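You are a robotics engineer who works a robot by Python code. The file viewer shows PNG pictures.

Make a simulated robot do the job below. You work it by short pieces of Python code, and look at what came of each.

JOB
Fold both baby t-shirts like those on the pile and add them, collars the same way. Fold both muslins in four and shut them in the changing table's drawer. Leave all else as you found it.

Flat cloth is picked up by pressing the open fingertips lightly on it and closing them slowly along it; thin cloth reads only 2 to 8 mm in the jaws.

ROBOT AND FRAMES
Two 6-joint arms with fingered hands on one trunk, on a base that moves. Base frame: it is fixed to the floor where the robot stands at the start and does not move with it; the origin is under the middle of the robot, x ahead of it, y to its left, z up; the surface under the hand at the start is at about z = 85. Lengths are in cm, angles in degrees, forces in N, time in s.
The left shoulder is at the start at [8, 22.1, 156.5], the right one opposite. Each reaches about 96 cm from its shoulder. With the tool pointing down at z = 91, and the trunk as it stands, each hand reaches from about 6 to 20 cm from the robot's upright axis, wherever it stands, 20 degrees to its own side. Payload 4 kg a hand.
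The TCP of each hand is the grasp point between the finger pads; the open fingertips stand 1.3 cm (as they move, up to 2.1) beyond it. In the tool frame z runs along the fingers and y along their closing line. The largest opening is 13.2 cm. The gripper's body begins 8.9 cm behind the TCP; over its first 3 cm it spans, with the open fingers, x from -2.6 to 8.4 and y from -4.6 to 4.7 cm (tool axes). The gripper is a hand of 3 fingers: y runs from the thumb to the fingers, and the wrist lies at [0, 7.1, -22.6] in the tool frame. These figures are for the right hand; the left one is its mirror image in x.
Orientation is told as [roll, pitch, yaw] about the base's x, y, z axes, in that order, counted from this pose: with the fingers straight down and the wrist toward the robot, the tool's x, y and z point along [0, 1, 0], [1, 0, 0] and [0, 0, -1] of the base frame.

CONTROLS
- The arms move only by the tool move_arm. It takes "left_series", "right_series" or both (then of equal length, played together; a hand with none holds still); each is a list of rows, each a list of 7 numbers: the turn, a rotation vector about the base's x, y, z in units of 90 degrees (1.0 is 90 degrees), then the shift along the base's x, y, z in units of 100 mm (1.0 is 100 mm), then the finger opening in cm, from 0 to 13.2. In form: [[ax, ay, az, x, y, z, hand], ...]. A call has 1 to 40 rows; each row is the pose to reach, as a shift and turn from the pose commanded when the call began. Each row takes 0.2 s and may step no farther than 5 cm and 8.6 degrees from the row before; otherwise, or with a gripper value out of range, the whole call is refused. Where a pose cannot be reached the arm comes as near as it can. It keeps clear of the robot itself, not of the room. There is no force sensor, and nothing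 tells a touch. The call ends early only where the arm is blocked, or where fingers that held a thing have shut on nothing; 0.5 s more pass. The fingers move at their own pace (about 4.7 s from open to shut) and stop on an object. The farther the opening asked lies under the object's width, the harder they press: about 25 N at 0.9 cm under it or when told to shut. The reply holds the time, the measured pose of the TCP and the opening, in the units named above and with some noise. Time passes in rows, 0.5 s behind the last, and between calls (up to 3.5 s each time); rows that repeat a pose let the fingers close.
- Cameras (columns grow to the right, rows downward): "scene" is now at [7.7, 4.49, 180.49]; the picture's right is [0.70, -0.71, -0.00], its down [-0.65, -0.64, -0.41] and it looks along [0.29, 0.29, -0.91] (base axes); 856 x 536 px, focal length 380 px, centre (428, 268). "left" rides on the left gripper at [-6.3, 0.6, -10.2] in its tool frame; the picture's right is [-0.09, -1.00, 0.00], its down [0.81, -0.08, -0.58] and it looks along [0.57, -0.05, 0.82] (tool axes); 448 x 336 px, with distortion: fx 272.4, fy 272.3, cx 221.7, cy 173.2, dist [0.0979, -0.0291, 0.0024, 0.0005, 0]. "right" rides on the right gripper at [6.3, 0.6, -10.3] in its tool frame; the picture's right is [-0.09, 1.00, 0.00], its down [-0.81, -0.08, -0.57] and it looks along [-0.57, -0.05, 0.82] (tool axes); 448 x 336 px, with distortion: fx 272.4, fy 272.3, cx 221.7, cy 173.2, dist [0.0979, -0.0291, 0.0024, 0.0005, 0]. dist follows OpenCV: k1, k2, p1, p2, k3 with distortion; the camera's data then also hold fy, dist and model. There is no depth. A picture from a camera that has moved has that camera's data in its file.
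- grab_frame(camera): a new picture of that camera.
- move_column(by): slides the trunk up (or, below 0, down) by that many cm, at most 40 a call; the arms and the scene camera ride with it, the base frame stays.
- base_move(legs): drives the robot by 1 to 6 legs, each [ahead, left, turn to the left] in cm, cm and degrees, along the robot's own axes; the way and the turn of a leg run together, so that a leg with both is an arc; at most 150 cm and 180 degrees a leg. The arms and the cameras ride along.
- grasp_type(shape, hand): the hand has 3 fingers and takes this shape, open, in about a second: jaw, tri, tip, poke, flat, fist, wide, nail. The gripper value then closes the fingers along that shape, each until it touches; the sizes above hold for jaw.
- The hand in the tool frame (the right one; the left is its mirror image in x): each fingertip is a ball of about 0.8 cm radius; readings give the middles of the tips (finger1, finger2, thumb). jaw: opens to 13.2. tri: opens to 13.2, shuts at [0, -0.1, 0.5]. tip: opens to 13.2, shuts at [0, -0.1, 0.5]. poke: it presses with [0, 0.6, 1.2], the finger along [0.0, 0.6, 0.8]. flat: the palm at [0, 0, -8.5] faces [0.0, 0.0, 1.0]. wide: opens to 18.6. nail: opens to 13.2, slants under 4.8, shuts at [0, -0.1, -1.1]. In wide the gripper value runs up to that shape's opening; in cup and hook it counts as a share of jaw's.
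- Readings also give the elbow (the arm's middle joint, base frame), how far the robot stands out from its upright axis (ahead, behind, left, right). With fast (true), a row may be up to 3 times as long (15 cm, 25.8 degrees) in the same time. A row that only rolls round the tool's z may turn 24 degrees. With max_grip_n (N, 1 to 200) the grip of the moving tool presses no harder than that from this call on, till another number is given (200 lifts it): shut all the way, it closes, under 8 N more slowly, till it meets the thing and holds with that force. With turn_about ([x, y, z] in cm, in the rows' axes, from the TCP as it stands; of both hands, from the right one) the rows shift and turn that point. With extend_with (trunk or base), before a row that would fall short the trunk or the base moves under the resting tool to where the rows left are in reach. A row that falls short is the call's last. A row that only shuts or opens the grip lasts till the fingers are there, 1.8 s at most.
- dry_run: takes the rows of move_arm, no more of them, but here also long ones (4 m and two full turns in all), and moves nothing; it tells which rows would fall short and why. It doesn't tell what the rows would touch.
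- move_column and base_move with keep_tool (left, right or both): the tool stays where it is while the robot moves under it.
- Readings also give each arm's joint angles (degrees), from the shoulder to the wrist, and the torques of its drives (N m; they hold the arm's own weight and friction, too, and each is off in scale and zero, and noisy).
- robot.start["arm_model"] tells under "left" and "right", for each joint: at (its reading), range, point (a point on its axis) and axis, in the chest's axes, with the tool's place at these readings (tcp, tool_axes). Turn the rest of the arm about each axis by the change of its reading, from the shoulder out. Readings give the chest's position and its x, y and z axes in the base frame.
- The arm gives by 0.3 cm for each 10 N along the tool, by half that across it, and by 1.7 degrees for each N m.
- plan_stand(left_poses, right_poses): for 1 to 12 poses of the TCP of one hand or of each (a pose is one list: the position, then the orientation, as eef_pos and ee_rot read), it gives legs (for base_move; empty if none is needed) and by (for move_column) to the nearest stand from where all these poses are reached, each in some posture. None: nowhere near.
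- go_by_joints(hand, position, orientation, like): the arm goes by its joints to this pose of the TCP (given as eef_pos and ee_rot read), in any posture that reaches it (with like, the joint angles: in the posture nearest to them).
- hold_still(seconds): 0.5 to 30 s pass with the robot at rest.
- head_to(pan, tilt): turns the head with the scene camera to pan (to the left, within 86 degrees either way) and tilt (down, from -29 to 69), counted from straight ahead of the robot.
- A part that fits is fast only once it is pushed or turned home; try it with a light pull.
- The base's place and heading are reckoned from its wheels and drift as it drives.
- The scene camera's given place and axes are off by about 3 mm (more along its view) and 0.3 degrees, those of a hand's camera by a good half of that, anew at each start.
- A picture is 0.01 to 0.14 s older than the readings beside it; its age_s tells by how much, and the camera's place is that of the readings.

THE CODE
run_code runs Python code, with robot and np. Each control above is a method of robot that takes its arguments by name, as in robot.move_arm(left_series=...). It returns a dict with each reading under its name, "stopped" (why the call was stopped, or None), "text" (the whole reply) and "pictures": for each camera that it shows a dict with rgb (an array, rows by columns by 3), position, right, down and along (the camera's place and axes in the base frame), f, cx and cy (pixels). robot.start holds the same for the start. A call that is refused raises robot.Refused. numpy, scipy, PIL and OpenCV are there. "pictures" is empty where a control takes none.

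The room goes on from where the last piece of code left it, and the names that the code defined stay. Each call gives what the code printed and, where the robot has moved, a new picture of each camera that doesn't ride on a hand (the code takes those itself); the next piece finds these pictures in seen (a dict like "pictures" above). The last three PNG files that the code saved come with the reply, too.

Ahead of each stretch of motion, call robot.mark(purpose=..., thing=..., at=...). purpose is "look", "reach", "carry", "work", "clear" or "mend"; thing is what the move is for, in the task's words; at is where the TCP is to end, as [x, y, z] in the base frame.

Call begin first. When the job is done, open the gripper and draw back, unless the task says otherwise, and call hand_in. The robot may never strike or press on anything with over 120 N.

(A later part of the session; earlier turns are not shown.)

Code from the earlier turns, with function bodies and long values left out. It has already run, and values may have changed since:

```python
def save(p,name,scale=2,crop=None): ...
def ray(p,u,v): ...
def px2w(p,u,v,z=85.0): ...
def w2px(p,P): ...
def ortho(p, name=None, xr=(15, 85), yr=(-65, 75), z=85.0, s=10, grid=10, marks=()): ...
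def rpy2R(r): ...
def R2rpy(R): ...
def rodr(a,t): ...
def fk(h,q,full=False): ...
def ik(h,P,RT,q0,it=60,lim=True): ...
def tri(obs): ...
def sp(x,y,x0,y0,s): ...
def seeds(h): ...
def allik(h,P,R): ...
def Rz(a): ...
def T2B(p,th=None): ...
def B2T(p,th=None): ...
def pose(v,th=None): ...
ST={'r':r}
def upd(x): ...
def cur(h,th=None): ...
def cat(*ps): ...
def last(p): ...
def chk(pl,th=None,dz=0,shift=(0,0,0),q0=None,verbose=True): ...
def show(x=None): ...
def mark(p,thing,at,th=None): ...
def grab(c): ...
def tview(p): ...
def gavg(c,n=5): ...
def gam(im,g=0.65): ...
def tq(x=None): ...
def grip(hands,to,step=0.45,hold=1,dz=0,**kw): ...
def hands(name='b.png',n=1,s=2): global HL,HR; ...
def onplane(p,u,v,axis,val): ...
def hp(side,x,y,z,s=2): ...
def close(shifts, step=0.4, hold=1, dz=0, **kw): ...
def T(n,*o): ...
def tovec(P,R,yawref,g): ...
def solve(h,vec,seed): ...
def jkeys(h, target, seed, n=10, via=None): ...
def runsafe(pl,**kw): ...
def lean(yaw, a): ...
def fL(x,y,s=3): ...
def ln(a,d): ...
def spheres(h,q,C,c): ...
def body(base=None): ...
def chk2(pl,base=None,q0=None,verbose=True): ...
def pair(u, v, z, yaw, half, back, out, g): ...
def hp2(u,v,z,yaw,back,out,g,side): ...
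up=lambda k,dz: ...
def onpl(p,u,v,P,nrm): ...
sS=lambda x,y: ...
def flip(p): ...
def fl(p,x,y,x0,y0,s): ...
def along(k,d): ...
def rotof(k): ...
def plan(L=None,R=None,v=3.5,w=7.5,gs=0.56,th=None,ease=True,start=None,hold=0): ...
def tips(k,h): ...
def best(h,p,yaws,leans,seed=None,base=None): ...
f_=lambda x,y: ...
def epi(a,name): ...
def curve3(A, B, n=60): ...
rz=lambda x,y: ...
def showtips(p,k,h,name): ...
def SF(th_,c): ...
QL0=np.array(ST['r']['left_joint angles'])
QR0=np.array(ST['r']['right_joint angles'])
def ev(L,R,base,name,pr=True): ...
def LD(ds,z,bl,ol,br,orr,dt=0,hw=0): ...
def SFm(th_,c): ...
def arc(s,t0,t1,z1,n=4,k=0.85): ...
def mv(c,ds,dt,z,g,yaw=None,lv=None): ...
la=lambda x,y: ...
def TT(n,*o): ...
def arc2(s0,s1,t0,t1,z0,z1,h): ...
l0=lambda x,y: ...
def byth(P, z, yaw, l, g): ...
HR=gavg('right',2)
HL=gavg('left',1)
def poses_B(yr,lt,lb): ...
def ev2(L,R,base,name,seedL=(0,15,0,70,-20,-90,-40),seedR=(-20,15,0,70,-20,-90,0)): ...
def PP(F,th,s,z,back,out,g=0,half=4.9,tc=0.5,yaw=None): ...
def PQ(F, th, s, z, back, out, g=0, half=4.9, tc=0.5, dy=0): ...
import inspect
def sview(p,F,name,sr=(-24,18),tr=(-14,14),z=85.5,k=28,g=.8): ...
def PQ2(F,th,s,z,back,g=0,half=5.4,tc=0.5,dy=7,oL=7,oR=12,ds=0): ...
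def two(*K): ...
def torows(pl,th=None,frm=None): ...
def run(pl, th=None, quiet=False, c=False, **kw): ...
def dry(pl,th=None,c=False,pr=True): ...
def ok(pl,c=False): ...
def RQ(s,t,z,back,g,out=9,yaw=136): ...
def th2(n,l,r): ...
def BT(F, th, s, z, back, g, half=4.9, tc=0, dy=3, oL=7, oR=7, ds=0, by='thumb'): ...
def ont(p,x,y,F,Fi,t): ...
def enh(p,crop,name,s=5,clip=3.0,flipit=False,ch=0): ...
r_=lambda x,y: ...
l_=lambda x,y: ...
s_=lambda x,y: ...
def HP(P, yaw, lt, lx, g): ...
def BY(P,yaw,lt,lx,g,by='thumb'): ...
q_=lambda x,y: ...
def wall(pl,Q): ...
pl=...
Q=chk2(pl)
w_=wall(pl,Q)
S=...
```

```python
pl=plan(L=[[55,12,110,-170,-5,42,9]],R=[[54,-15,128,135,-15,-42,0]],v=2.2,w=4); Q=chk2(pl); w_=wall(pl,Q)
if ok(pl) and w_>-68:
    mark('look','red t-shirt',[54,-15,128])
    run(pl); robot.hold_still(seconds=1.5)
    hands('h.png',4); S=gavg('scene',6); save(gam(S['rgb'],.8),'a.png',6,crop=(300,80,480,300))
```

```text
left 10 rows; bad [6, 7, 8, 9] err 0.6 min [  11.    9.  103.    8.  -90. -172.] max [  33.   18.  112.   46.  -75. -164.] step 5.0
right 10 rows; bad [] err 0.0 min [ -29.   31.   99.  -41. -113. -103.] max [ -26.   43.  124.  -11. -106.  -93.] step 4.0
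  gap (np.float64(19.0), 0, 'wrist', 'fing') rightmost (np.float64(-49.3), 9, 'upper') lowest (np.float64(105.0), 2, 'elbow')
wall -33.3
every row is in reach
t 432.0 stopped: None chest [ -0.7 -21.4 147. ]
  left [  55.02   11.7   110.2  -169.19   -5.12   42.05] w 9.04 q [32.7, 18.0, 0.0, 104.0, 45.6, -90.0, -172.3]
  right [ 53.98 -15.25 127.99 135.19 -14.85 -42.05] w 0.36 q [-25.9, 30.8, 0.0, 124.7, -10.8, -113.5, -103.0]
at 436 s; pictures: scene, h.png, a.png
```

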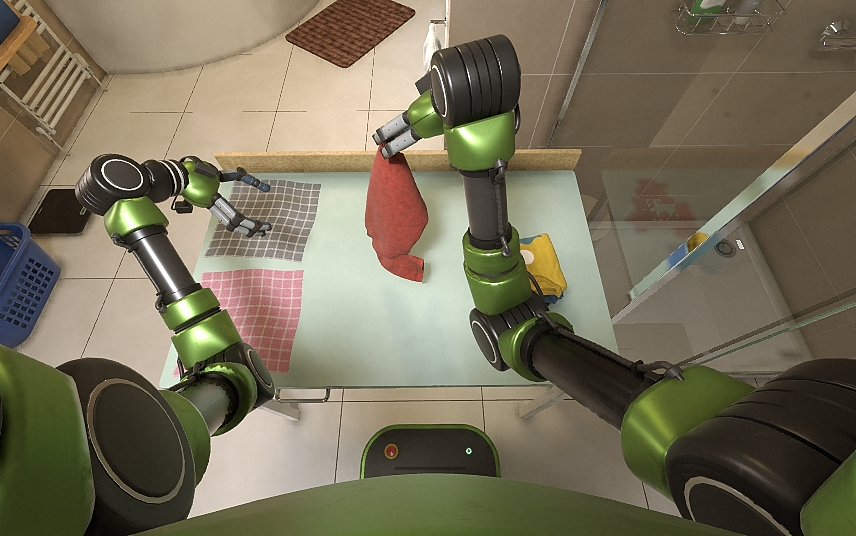

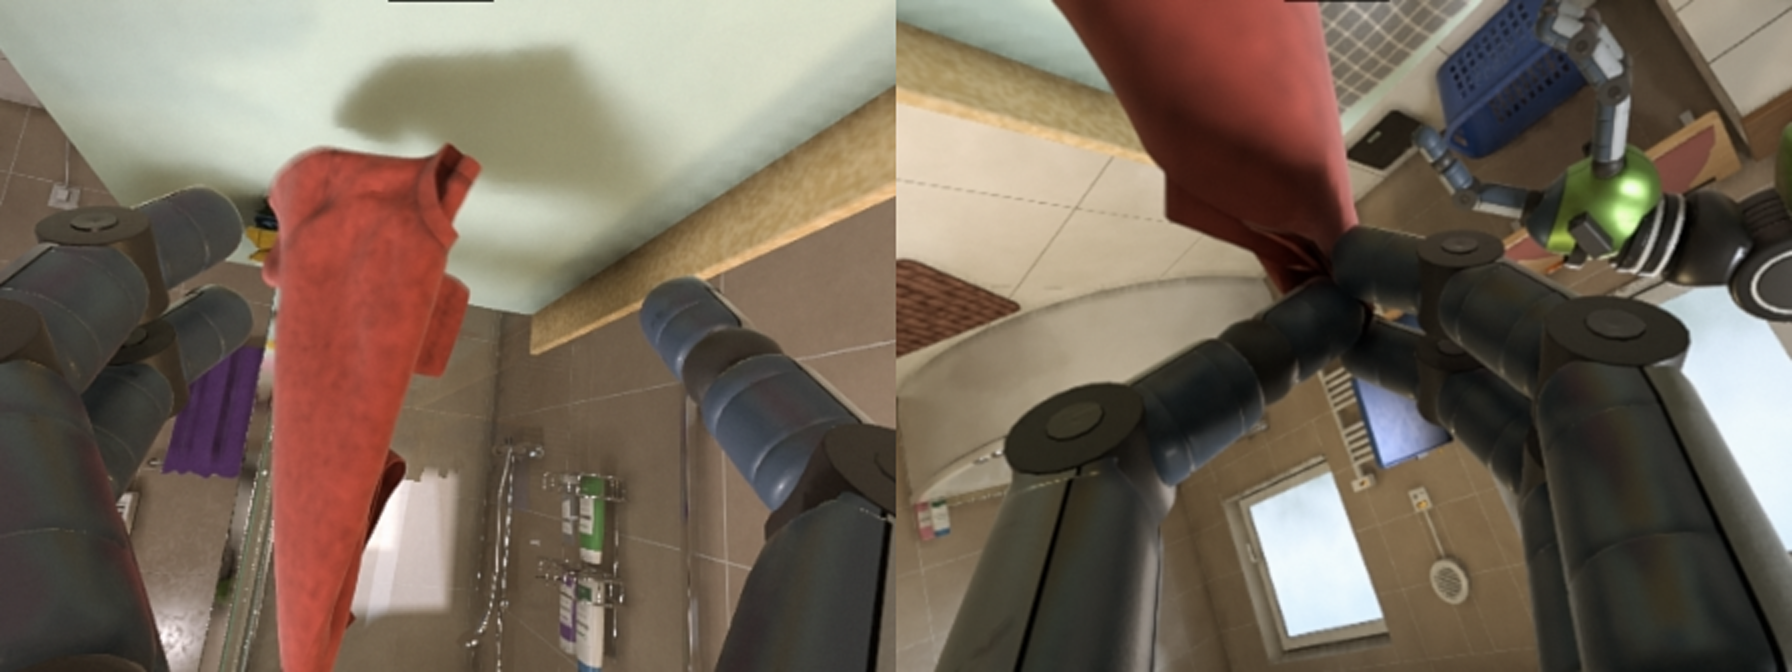

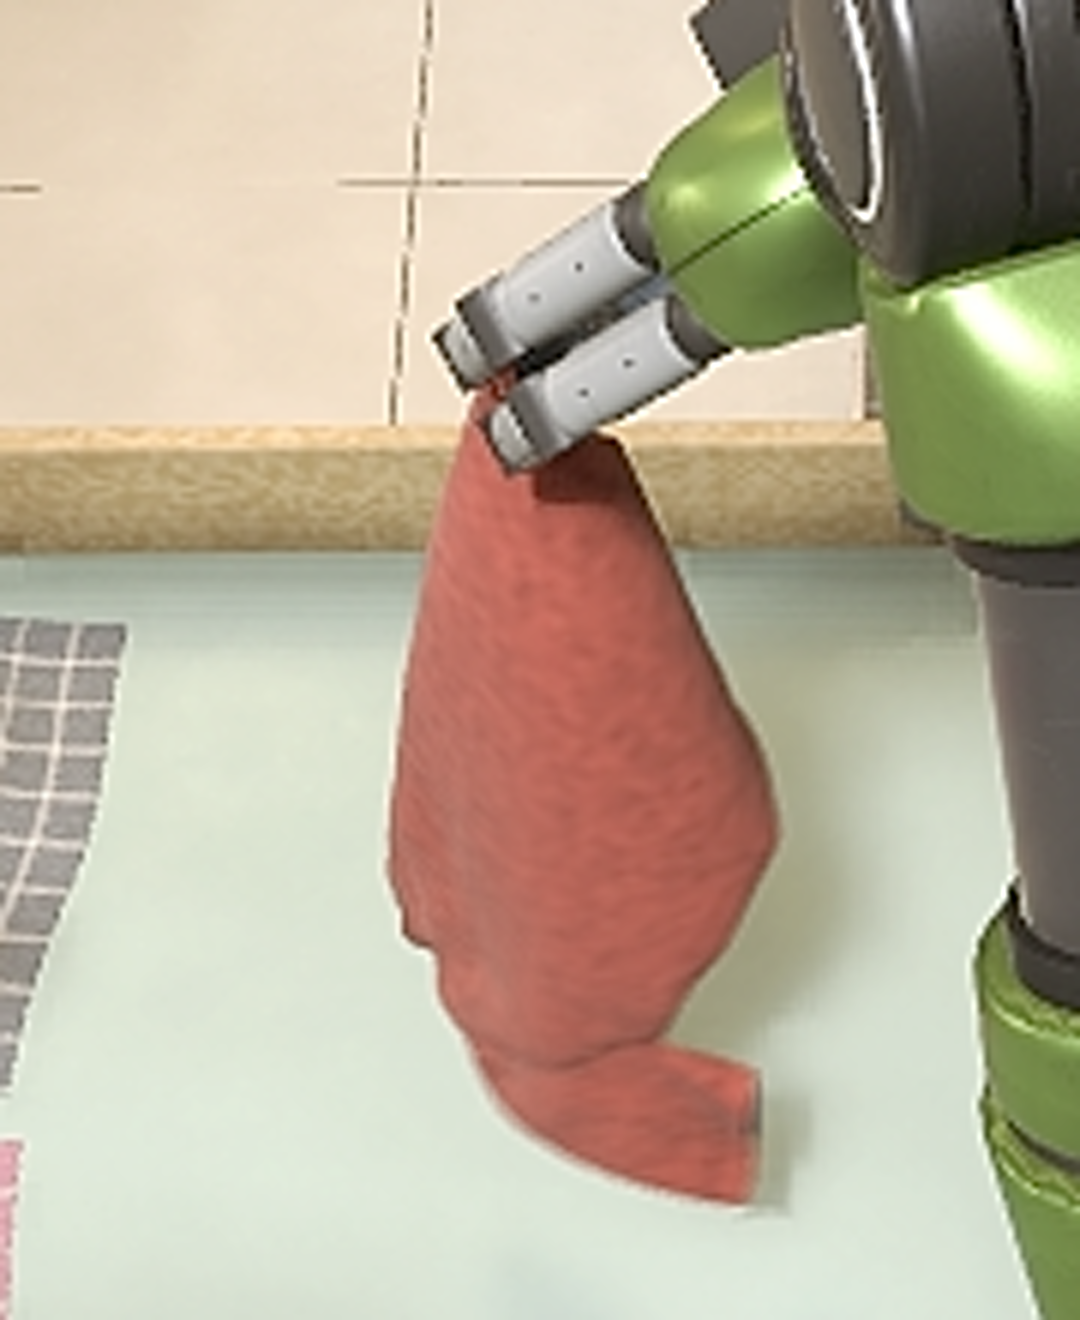

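```python
hands('h.png',6); enh(HL,(110,55,260,336),'a.png',5,flipit=True) if False else None
p=dict(HL); p['rgb']=np.ascontiguousarray(HL['rgb'][::-1,::-1]); enh(p,(190,0,330,280),'a.png',5)
S=gavg('scene',6); save(gam(HR['rgb'],.55),'b.png',6,crop=(100,20,280,200))
for n,xy in dict(loop=(400,460),tip2=(352,620),slv=(445,372),col=(478,168),sh=(325,150)).items(): print(n,onplane(HL,*sp(*xy,0,0,2),1,-17).round(1))
```

```text
loop [ 59.  -17.  113.1]
tip2 [ 57.2 -17.  123.5]
slv [ 61.6 -17.  106.2]
col [ 62.5 -17.   88.7]
sh [ 50.2 -17.   90.3]
at 439 s; pictures: h.png, a.png, b.png
```

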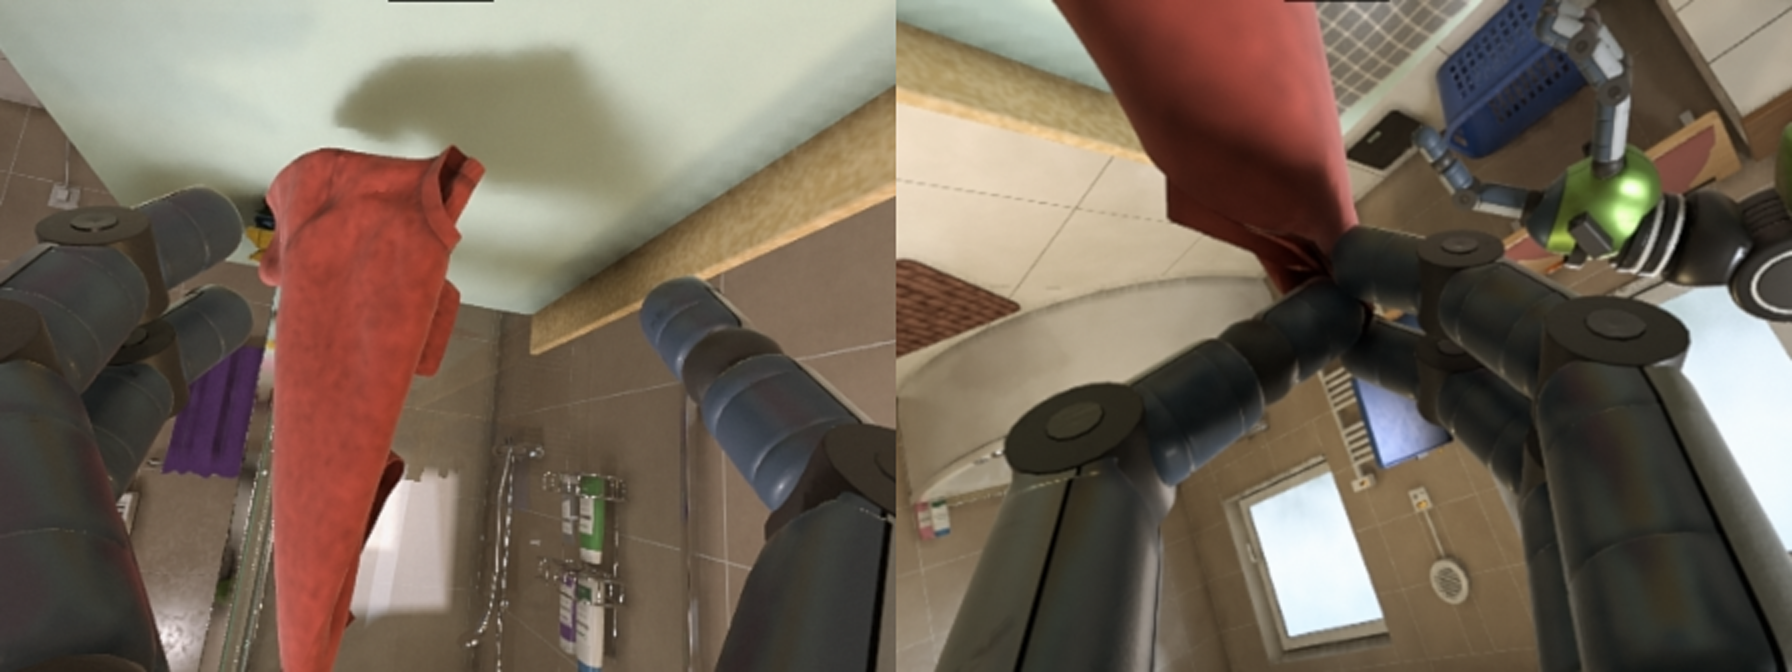

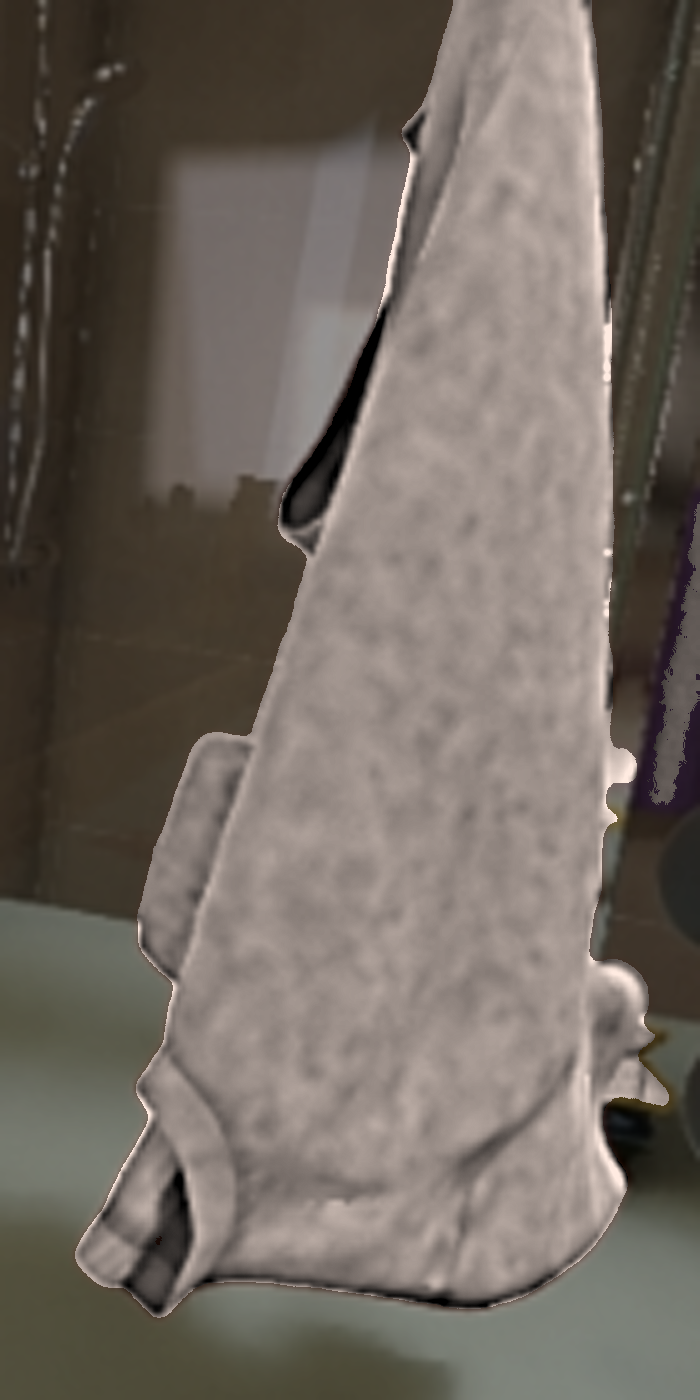

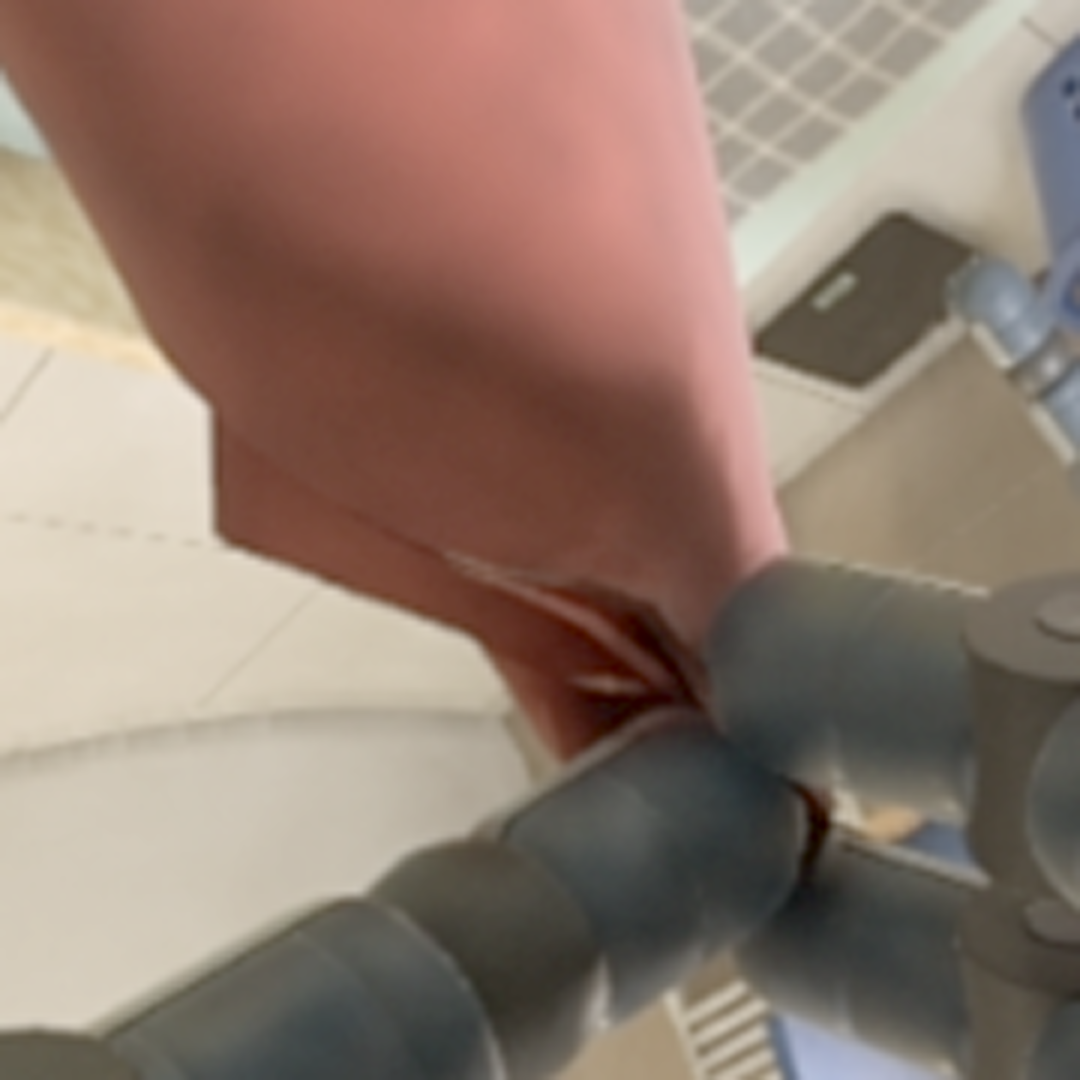

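```python
pl=plan(R=[[53,-14,128,192,-22,-30,0]],v=2.2,w=6); Q=chk2(pl); w_=wall(pl,Q)
if ok(pl) and w_>-68:
    mark('work','red t-shirt',[53,-14,128])
    run(pl); robot.hold_still(seconds=1.5)
    hands('h.png',3); S=gavg('scene',3); save(gam(S['rgb'],.8),'b.png',6,crop=(300,80,480,300))
    p=dict(HL); p['rgb']=np.ascontiguousarray(HL['rgb'][::-1,::-1]); enh(p,(150,0,370,290),'a.png',4)
```

```text
right 12 rows; bad [] err 0.0 min [ -30.   23.  124.  -12. -111. -154.] max [ -26.   31.  131.   -3.  -82. -105.] step 5.0
  gap (np.float64(25.6), 3, 'elbow', 'elbow') rightmost (np.float64(-49.5), 11, 'upper') lowest (np.float64(106.5), 0, 'elbow')
wall -33.5
every row is in reach
t 442.2 stopped: None chest [ -0.7 -21.4 147. ]
  left [  55.02   11.7   110.19 -169.2    -5.1    41.96] w 9.04 q [32.7, 18.0, 0.0, 103.9, 45.5, -90.0, -172.3]
  right [ 53.04 -13.92 128.04 191.8  -22.04 -30.27] w 0.32 q [-29.7, 22.3, 0.0, 131.6, -2.7, -82.4, -153.3]
at 444 s; pictures: scene, h.png, b.png, a.png
```

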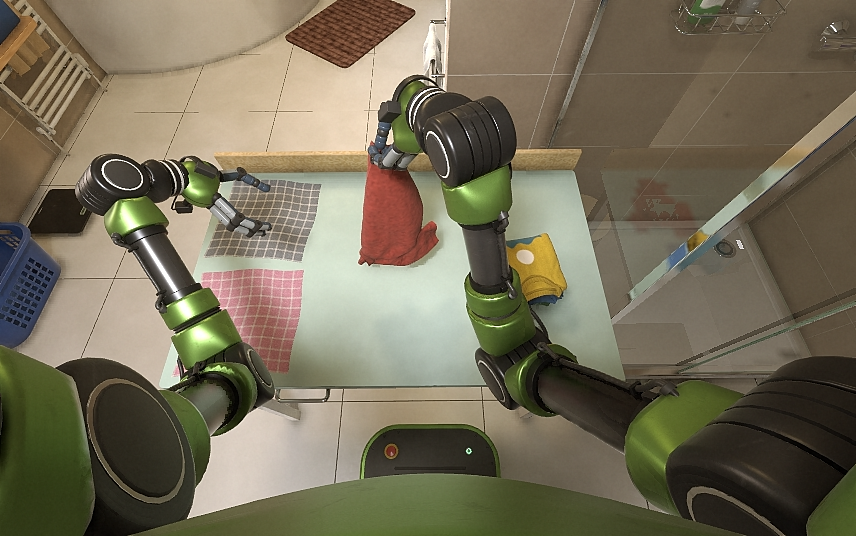

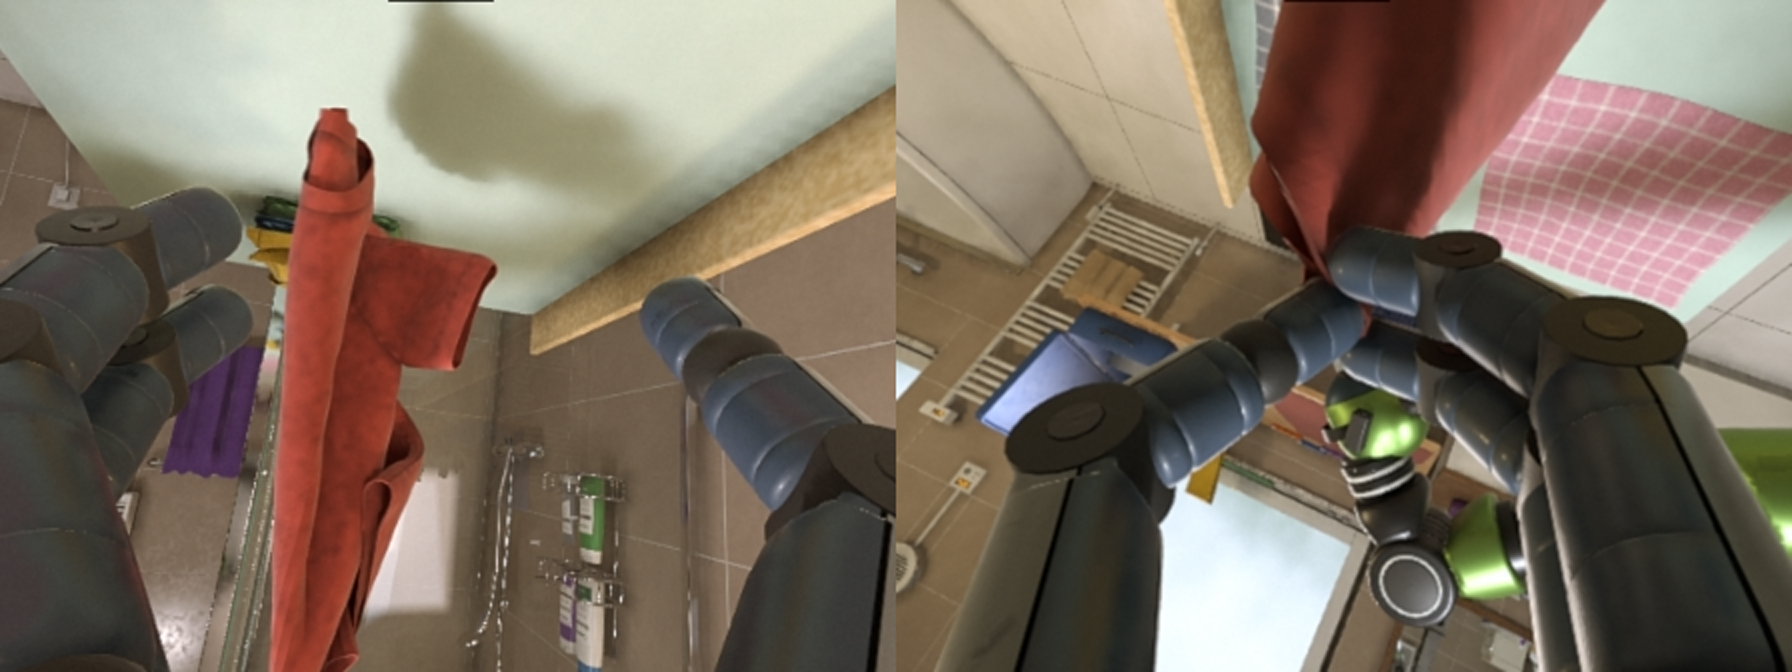

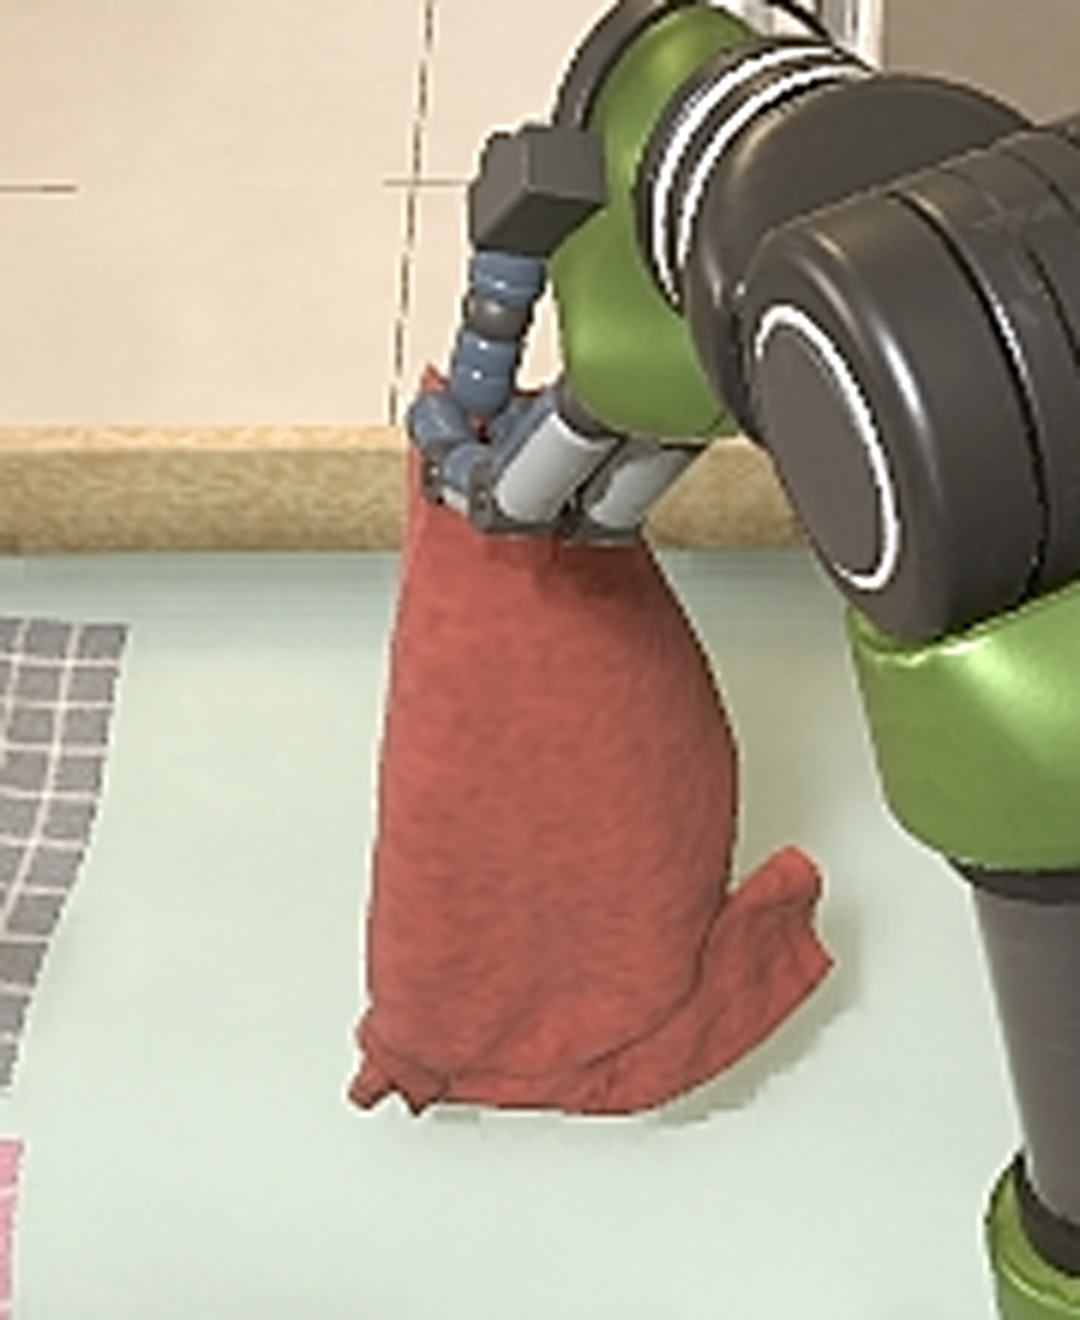

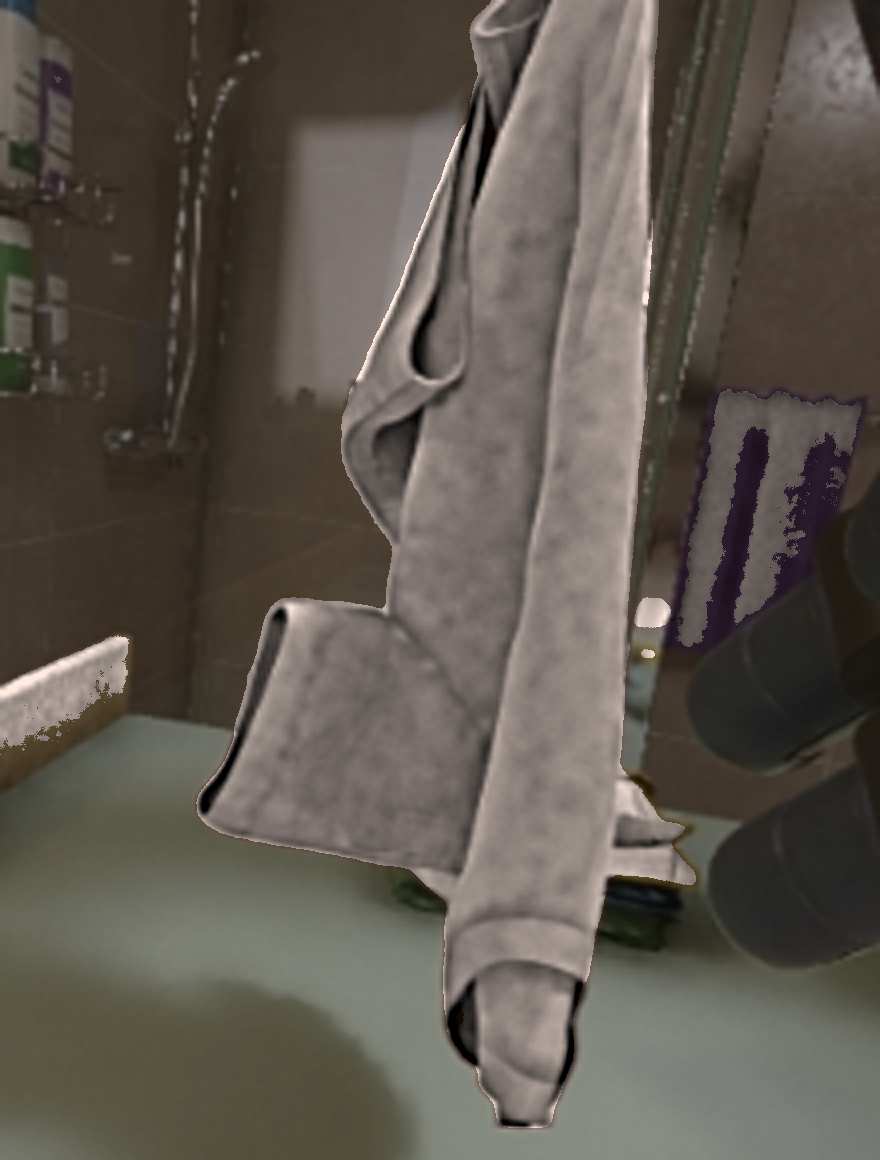

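```python
R=[[66,-18,127.5,150,-26,-22,0],[70,-20,124,142,-28,-16,0],[63,-17.5,116,140,-22,-12,0],[52,-14,103,142,-15,-8,0],[42,-10.5,91,146,-14,-3,0],[38.5,-9.3,87.6,148,-16,0,0]]
L=[[55,12,109,-169,-5,36,8],[55,12,108,-168,-5,30,7],[54,12,106,-167,-5,25,6],[52,11,104,-166,-6,20,5],[49,10,102,-165,-6,16,4.5],[47,9,101,-165,-6,14,4]]
pl=plan(L,R,v=3,w=6); Q=chk2(pl); w_=wall(pl,Q)
if ok(pl) and w_>-68:
    mark('work','red t-shirt',R[-1])
    run(pl); hands('h.png',4); S=gavg('scene',8); ortho(S,'o.png',xr=(28,88),yr=(-45,10),z=86,s=18,grid=5)
```

```text
left 27 rows; bad [0, 1, 2, 3, 4, 5, 6, 7, 8, 9, 10, 11, 12, 13, 14, 15, 16, 17, 18, 19, 20, 21, 22, 23, 24, 25, 26] err 2.5 min [  22.   -4.  103.   16.  -90. -172.] max [  33.   18.  122.   45.  -77. -172.] step 3.0
right 27 rows; bad [] err 0.0 min [ -63.    7.   84.  -54.  -91. -151.] max [-25.  38. 130.  -4. -83. -83.] step 5.0
  gap (np.float64(3.3), 26, 'fore', 'wrist') rightmost (np.float64(-49.5), 26, 'upper') lowest (np.float64(94.9), 26, 'palm')
wall -33.0
left hand would fall short: row 2, 3, 4, 5, 6, 7, 8, 9, 10, 11, 12, 13, 14, 15, 16, 17, 18, 19, 20, 21, 22, 23, 24, 25, 26, 27 (row 2: joint 6 at its end (1 is at the shoulder); short by 0.3 cm and 1.0 degrees; another posture of the arm reaches the last pose; with extend_with the robot looks for a place from which the rows are in reach)
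at 444 s; pictures: scene
```

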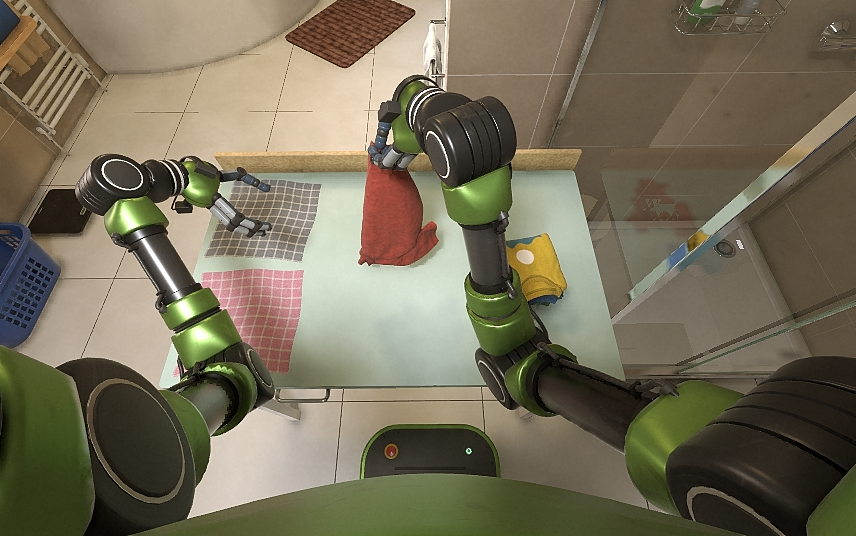

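```python
print(np.round(QL0,0) if np.ndim(QL0)<2 else QL0[:1],np.round(QR0,0) if np.ndim(QR0)<2 else QR0[:1])
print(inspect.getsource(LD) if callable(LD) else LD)
sl=(-10,10,0,90,-20,-90,-30)
for dz in (0,6,11):
    L=[HP((39,-9,86.3),-20,5,0,3),HP((39,-9,86.3),-20,20,0,3),HP((39,-9,86.3),-45,12,0,3),HP((44,-9,86.3),-20,10,0,3)]
    ev2(L,[[55,-35,100,90,0,0,3]]*4,(0,0,0,dz),str(dz),sl,ST['r']['right_joint angles'])
```

```text
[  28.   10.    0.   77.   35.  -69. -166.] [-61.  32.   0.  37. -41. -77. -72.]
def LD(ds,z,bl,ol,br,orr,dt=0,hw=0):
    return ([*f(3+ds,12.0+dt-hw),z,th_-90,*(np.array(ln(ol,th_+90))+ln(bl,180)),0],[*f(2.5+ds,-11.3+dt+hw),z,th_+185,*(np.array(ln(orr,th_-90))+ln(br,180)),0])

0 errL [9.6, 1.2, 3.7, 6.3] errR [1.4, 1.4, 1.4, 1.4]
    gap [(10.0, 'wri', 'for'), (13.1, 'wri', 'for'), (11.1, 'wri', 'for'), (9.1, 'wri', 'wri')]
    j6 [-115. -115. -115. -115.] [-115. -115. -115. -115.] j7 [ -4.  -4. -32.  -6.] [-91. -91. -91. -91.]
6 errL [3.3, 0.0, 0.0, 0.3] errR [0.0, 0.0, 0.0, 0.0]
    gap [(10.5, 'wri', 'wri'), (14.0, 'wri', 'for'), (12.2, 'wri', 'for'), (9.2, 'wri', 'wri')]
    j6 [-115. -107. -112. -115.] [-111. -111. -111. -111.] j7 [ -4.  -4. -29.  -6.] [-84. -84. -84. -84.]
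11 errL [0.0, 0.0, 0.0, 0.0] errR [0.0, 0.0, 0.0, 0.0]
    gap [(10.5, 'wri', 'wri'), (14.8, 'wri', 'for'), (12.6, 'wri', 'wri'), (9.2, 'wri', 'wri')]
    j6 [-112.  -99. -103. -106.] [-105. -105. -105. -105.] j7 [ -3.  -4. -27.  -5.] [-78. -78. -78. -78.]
at 444 s; pictures: none, as the robot has not moved
```

```python
mark('work','red t-shirt',[38.5,-9.3,87.6])
x=upd(robot.move_column(by=7,keep_tool='right')); show(x)
R=[[66,-18,127.5,150,-26,-22,0],[70,-20,124,142,-28,-16,0],[63,-17.5,116,140,-22,-12,0],[52,-14,103,142,-15,-10,0],[42,-10.5,91,146,-14,-8,0],[38.5,-9.3,87.6,148,-14,-8,0]]
L=[[54,12,114,-150,-5,34,8],[53,12,112,-143,-5,30,7],[52,13,109,-135,-5,25,6],[49,13,105,-122,-6,20,5],[46,13,102,-112,-6,18,4.5],[45,12,101,-108,-6,18,4]]
pl=plan(L,R,v=3,w=6); Q=chk2(pl); w_=wall(pl,Q)
if ok(pl) and w_>-68:
    run(pl); hands('h.png',4); S=gavg('scene',8); ortho(S,'o.png',xr=(28,88),yr=(-45,10),z=86,s=18,grid=5)
```

```text
t 445.9 stopped: None chest [ -0.7 -21.4 154. ]
  left [  55.01   11.71  117.13 -169.2    -5.1    41.96] w 9.04 q [32.7, 18.0, 0.0, 103.8, 45.5, -89.9, -172.4]
  right [ 53.02 -13.93 127.97 191.72 -22.19 -30.25] w 0.32 q [-29.8, 12.8, 0.0, 128.9, -3.0, -70.1, -152.6]
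left 27 rows; bad [] err 0.0 min [  20.   -3.  103.  -13.  -90. -172.] max [  33.   18.  112.   45.  -85. -126.] step 4.0
right 27 rows; bad [] err 0.0 min [ -60.    5.   76.  -50.  -83. -150.] max [-25.  32. 127.  -5. -71. -72.] step 5.0
  gap (np.float64(7.7), 26, 'fore', 'wrist') rightmost (np.float64(-49.5), 26, 'upper') lowest (np.float64(94.3), 26, 'cam')
wall -34.0
every row is in reach
t 452.7 stopped: None chest [ -0.9 -21.4 154. ]
  left [  44.96   11.97  101.14 -108.06   -5.93   18.03] w 4.18 q [19.8, -3.0, 0.0, 112.9, -13.4, -86.5, -125.7]
  right [ 38.47  -9.32  87.71 148.1  -13.64  -8.15] w 0.32 q [-60.0, 4.8, 0.0, 77.5, -49.6, -76.1, -72.9]
at 455 s; pictures: scene, h.png, o.png
```

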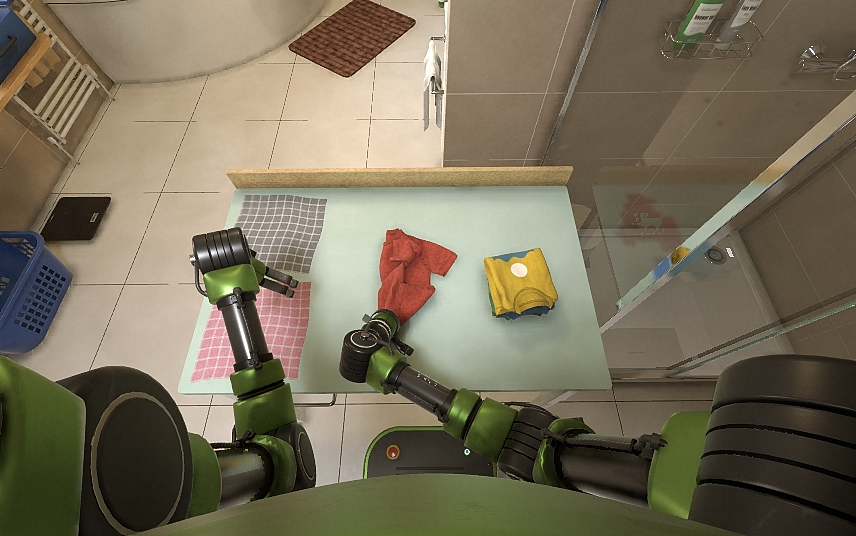

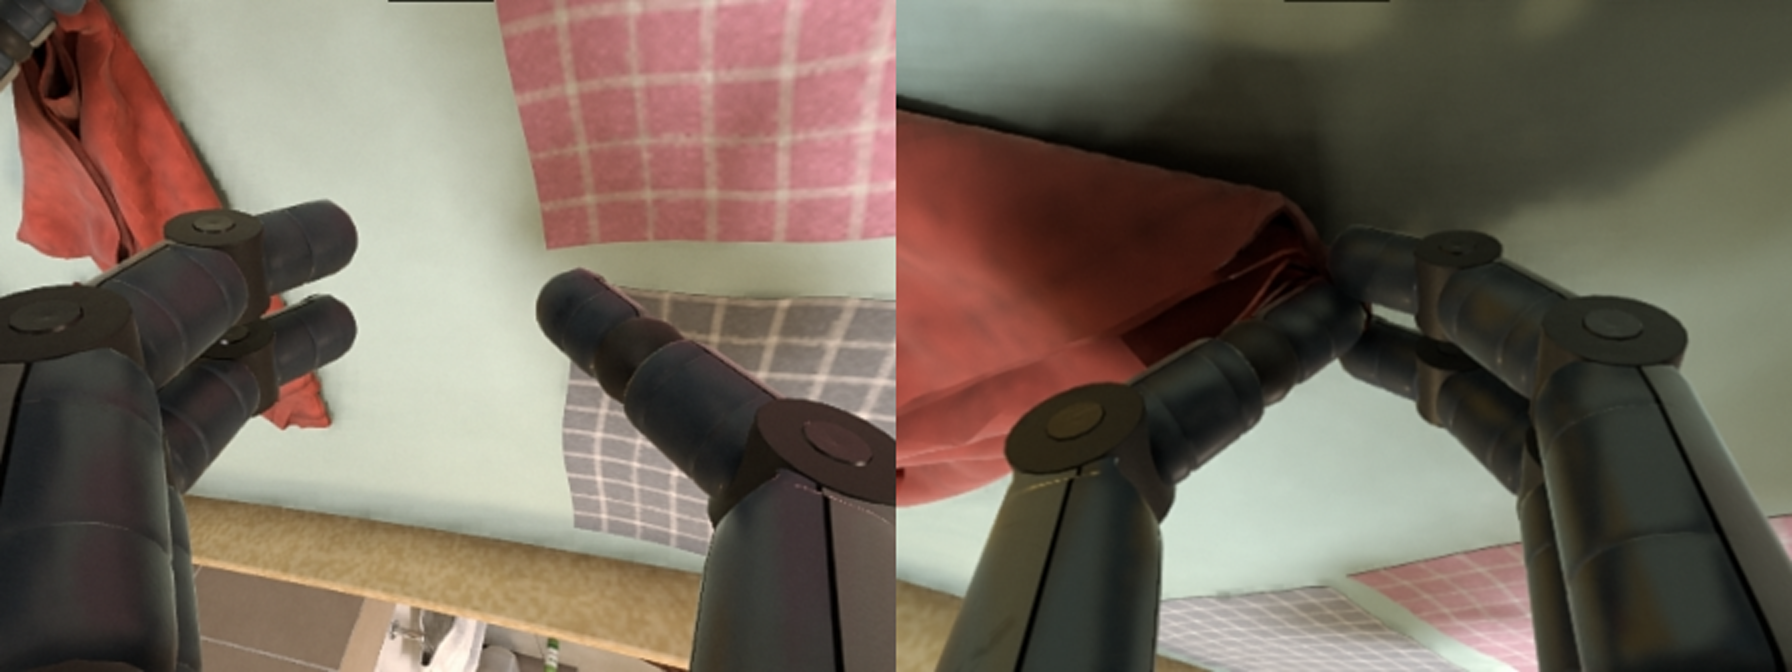

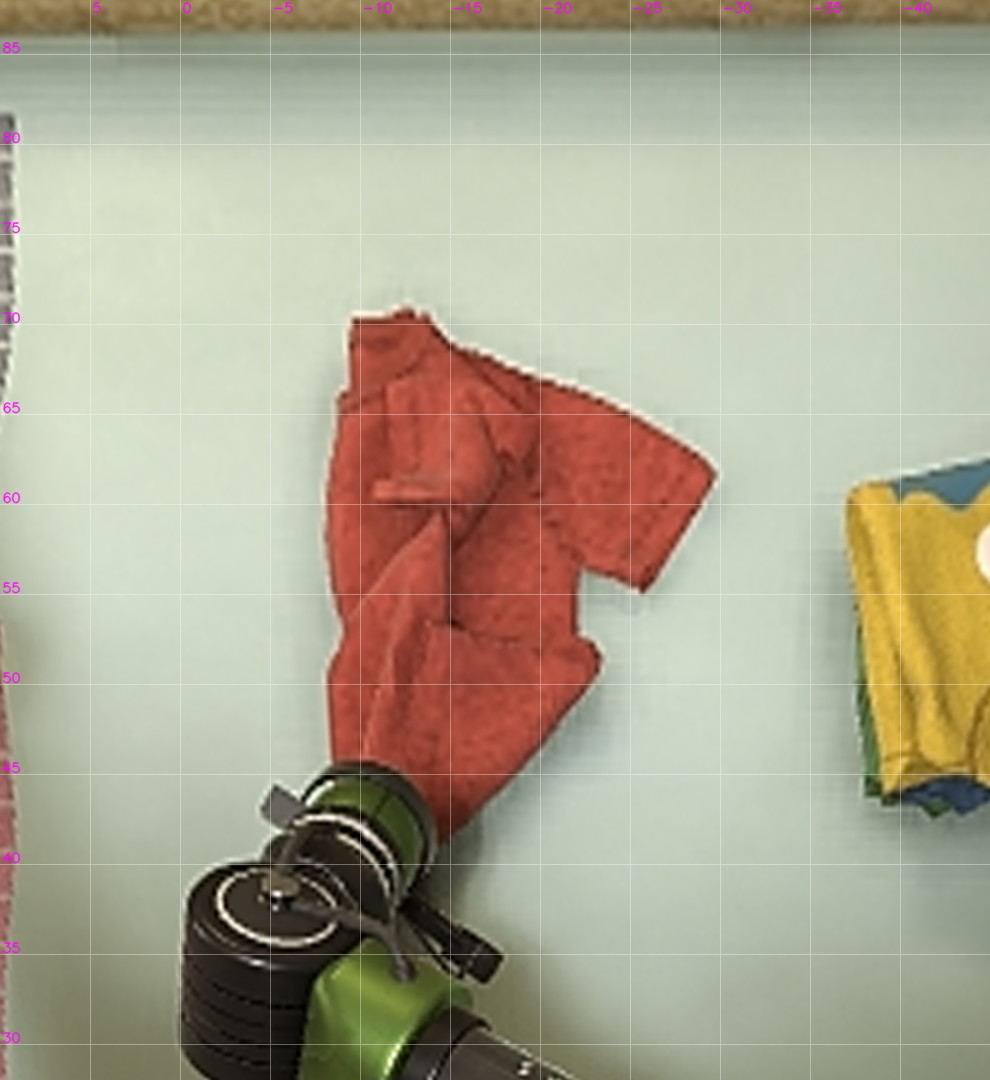

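```python
c0=cur('right'); tb=tips(list(c0[:6])+[0.3],'right')[2]; print(tb)
dv=np.array(ln(1,160)+[0])
p1=plan(R=[BY(tb+dv*0.4+[0,0,0.3],148,-7,14,2.0),BY(tb+dv*3+[0,0,0.6],148,-5,12,3.2)],v=1.3,gs=0.56,ease=False)
mark('clear','red t-shirt',p1['right'][-1])
p1['left']=np.array([cur('left')]*len(p1['right']))
p2=plan(L=[[44,10,100,-108,-6,16,4],[42,4,99,-108,-6,12,4],[40,-2,98,-108,-6,8,4]],R=[[34,-10,94,146,-13,-10,3.6],[42,-20,100,128,-10,-10,5],[48,-22,100,112,-8,-10,6]],start=last(p1),v=3)
pl=cat(p1,p2); Q=chk2(pl)
if ok(pl):
    run(pl); hands('h.png',12); S=gavg('scene',8); ortho(S,'o.png',xr=(28,78),yr=(-40,10),z=86,s=18,grid=5)
```

```text
[39.4 -9.8 87.4]
left 18 rows; bad [] err 0.0 min [ -12.  -13.  112.  -33.  -91. -126.] max [ 20.  -2. 117. -13. -85. -98.] step 6.0
right 18 rows; bad [] err 0.0 min [ -65.   -4.   77.  -50. -101.  -87.] max [-35.   8. 108. -36. -76. -72.] step 8.0
  gap (np.float64(1.3), 17, 'wrist', 'wrist') rightmost (np.float64(-50.5), 12, 'elbow') lowest (np.float64(94.5), 0, 'cam')
every row is in reach
t 460.1 stopped: None chest [ -0.8 -21.5 154. ]
  left [  40.04   -1.99   98.01 -108.3    -6.      7.9 ] w 4.18 q [-12.2, -13.7, 0.0, 117.3, -33.5, -91.4, -97.5]
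  right [ 48.07 -22.01  99.97 112.02  -8.12  -9.69] w 5.98 q [-34.7, 7.6, 0.0, 97.9, -36.2, -100.9, -81.9]
at 460 s; pictures: scene, h.png, o.png
```

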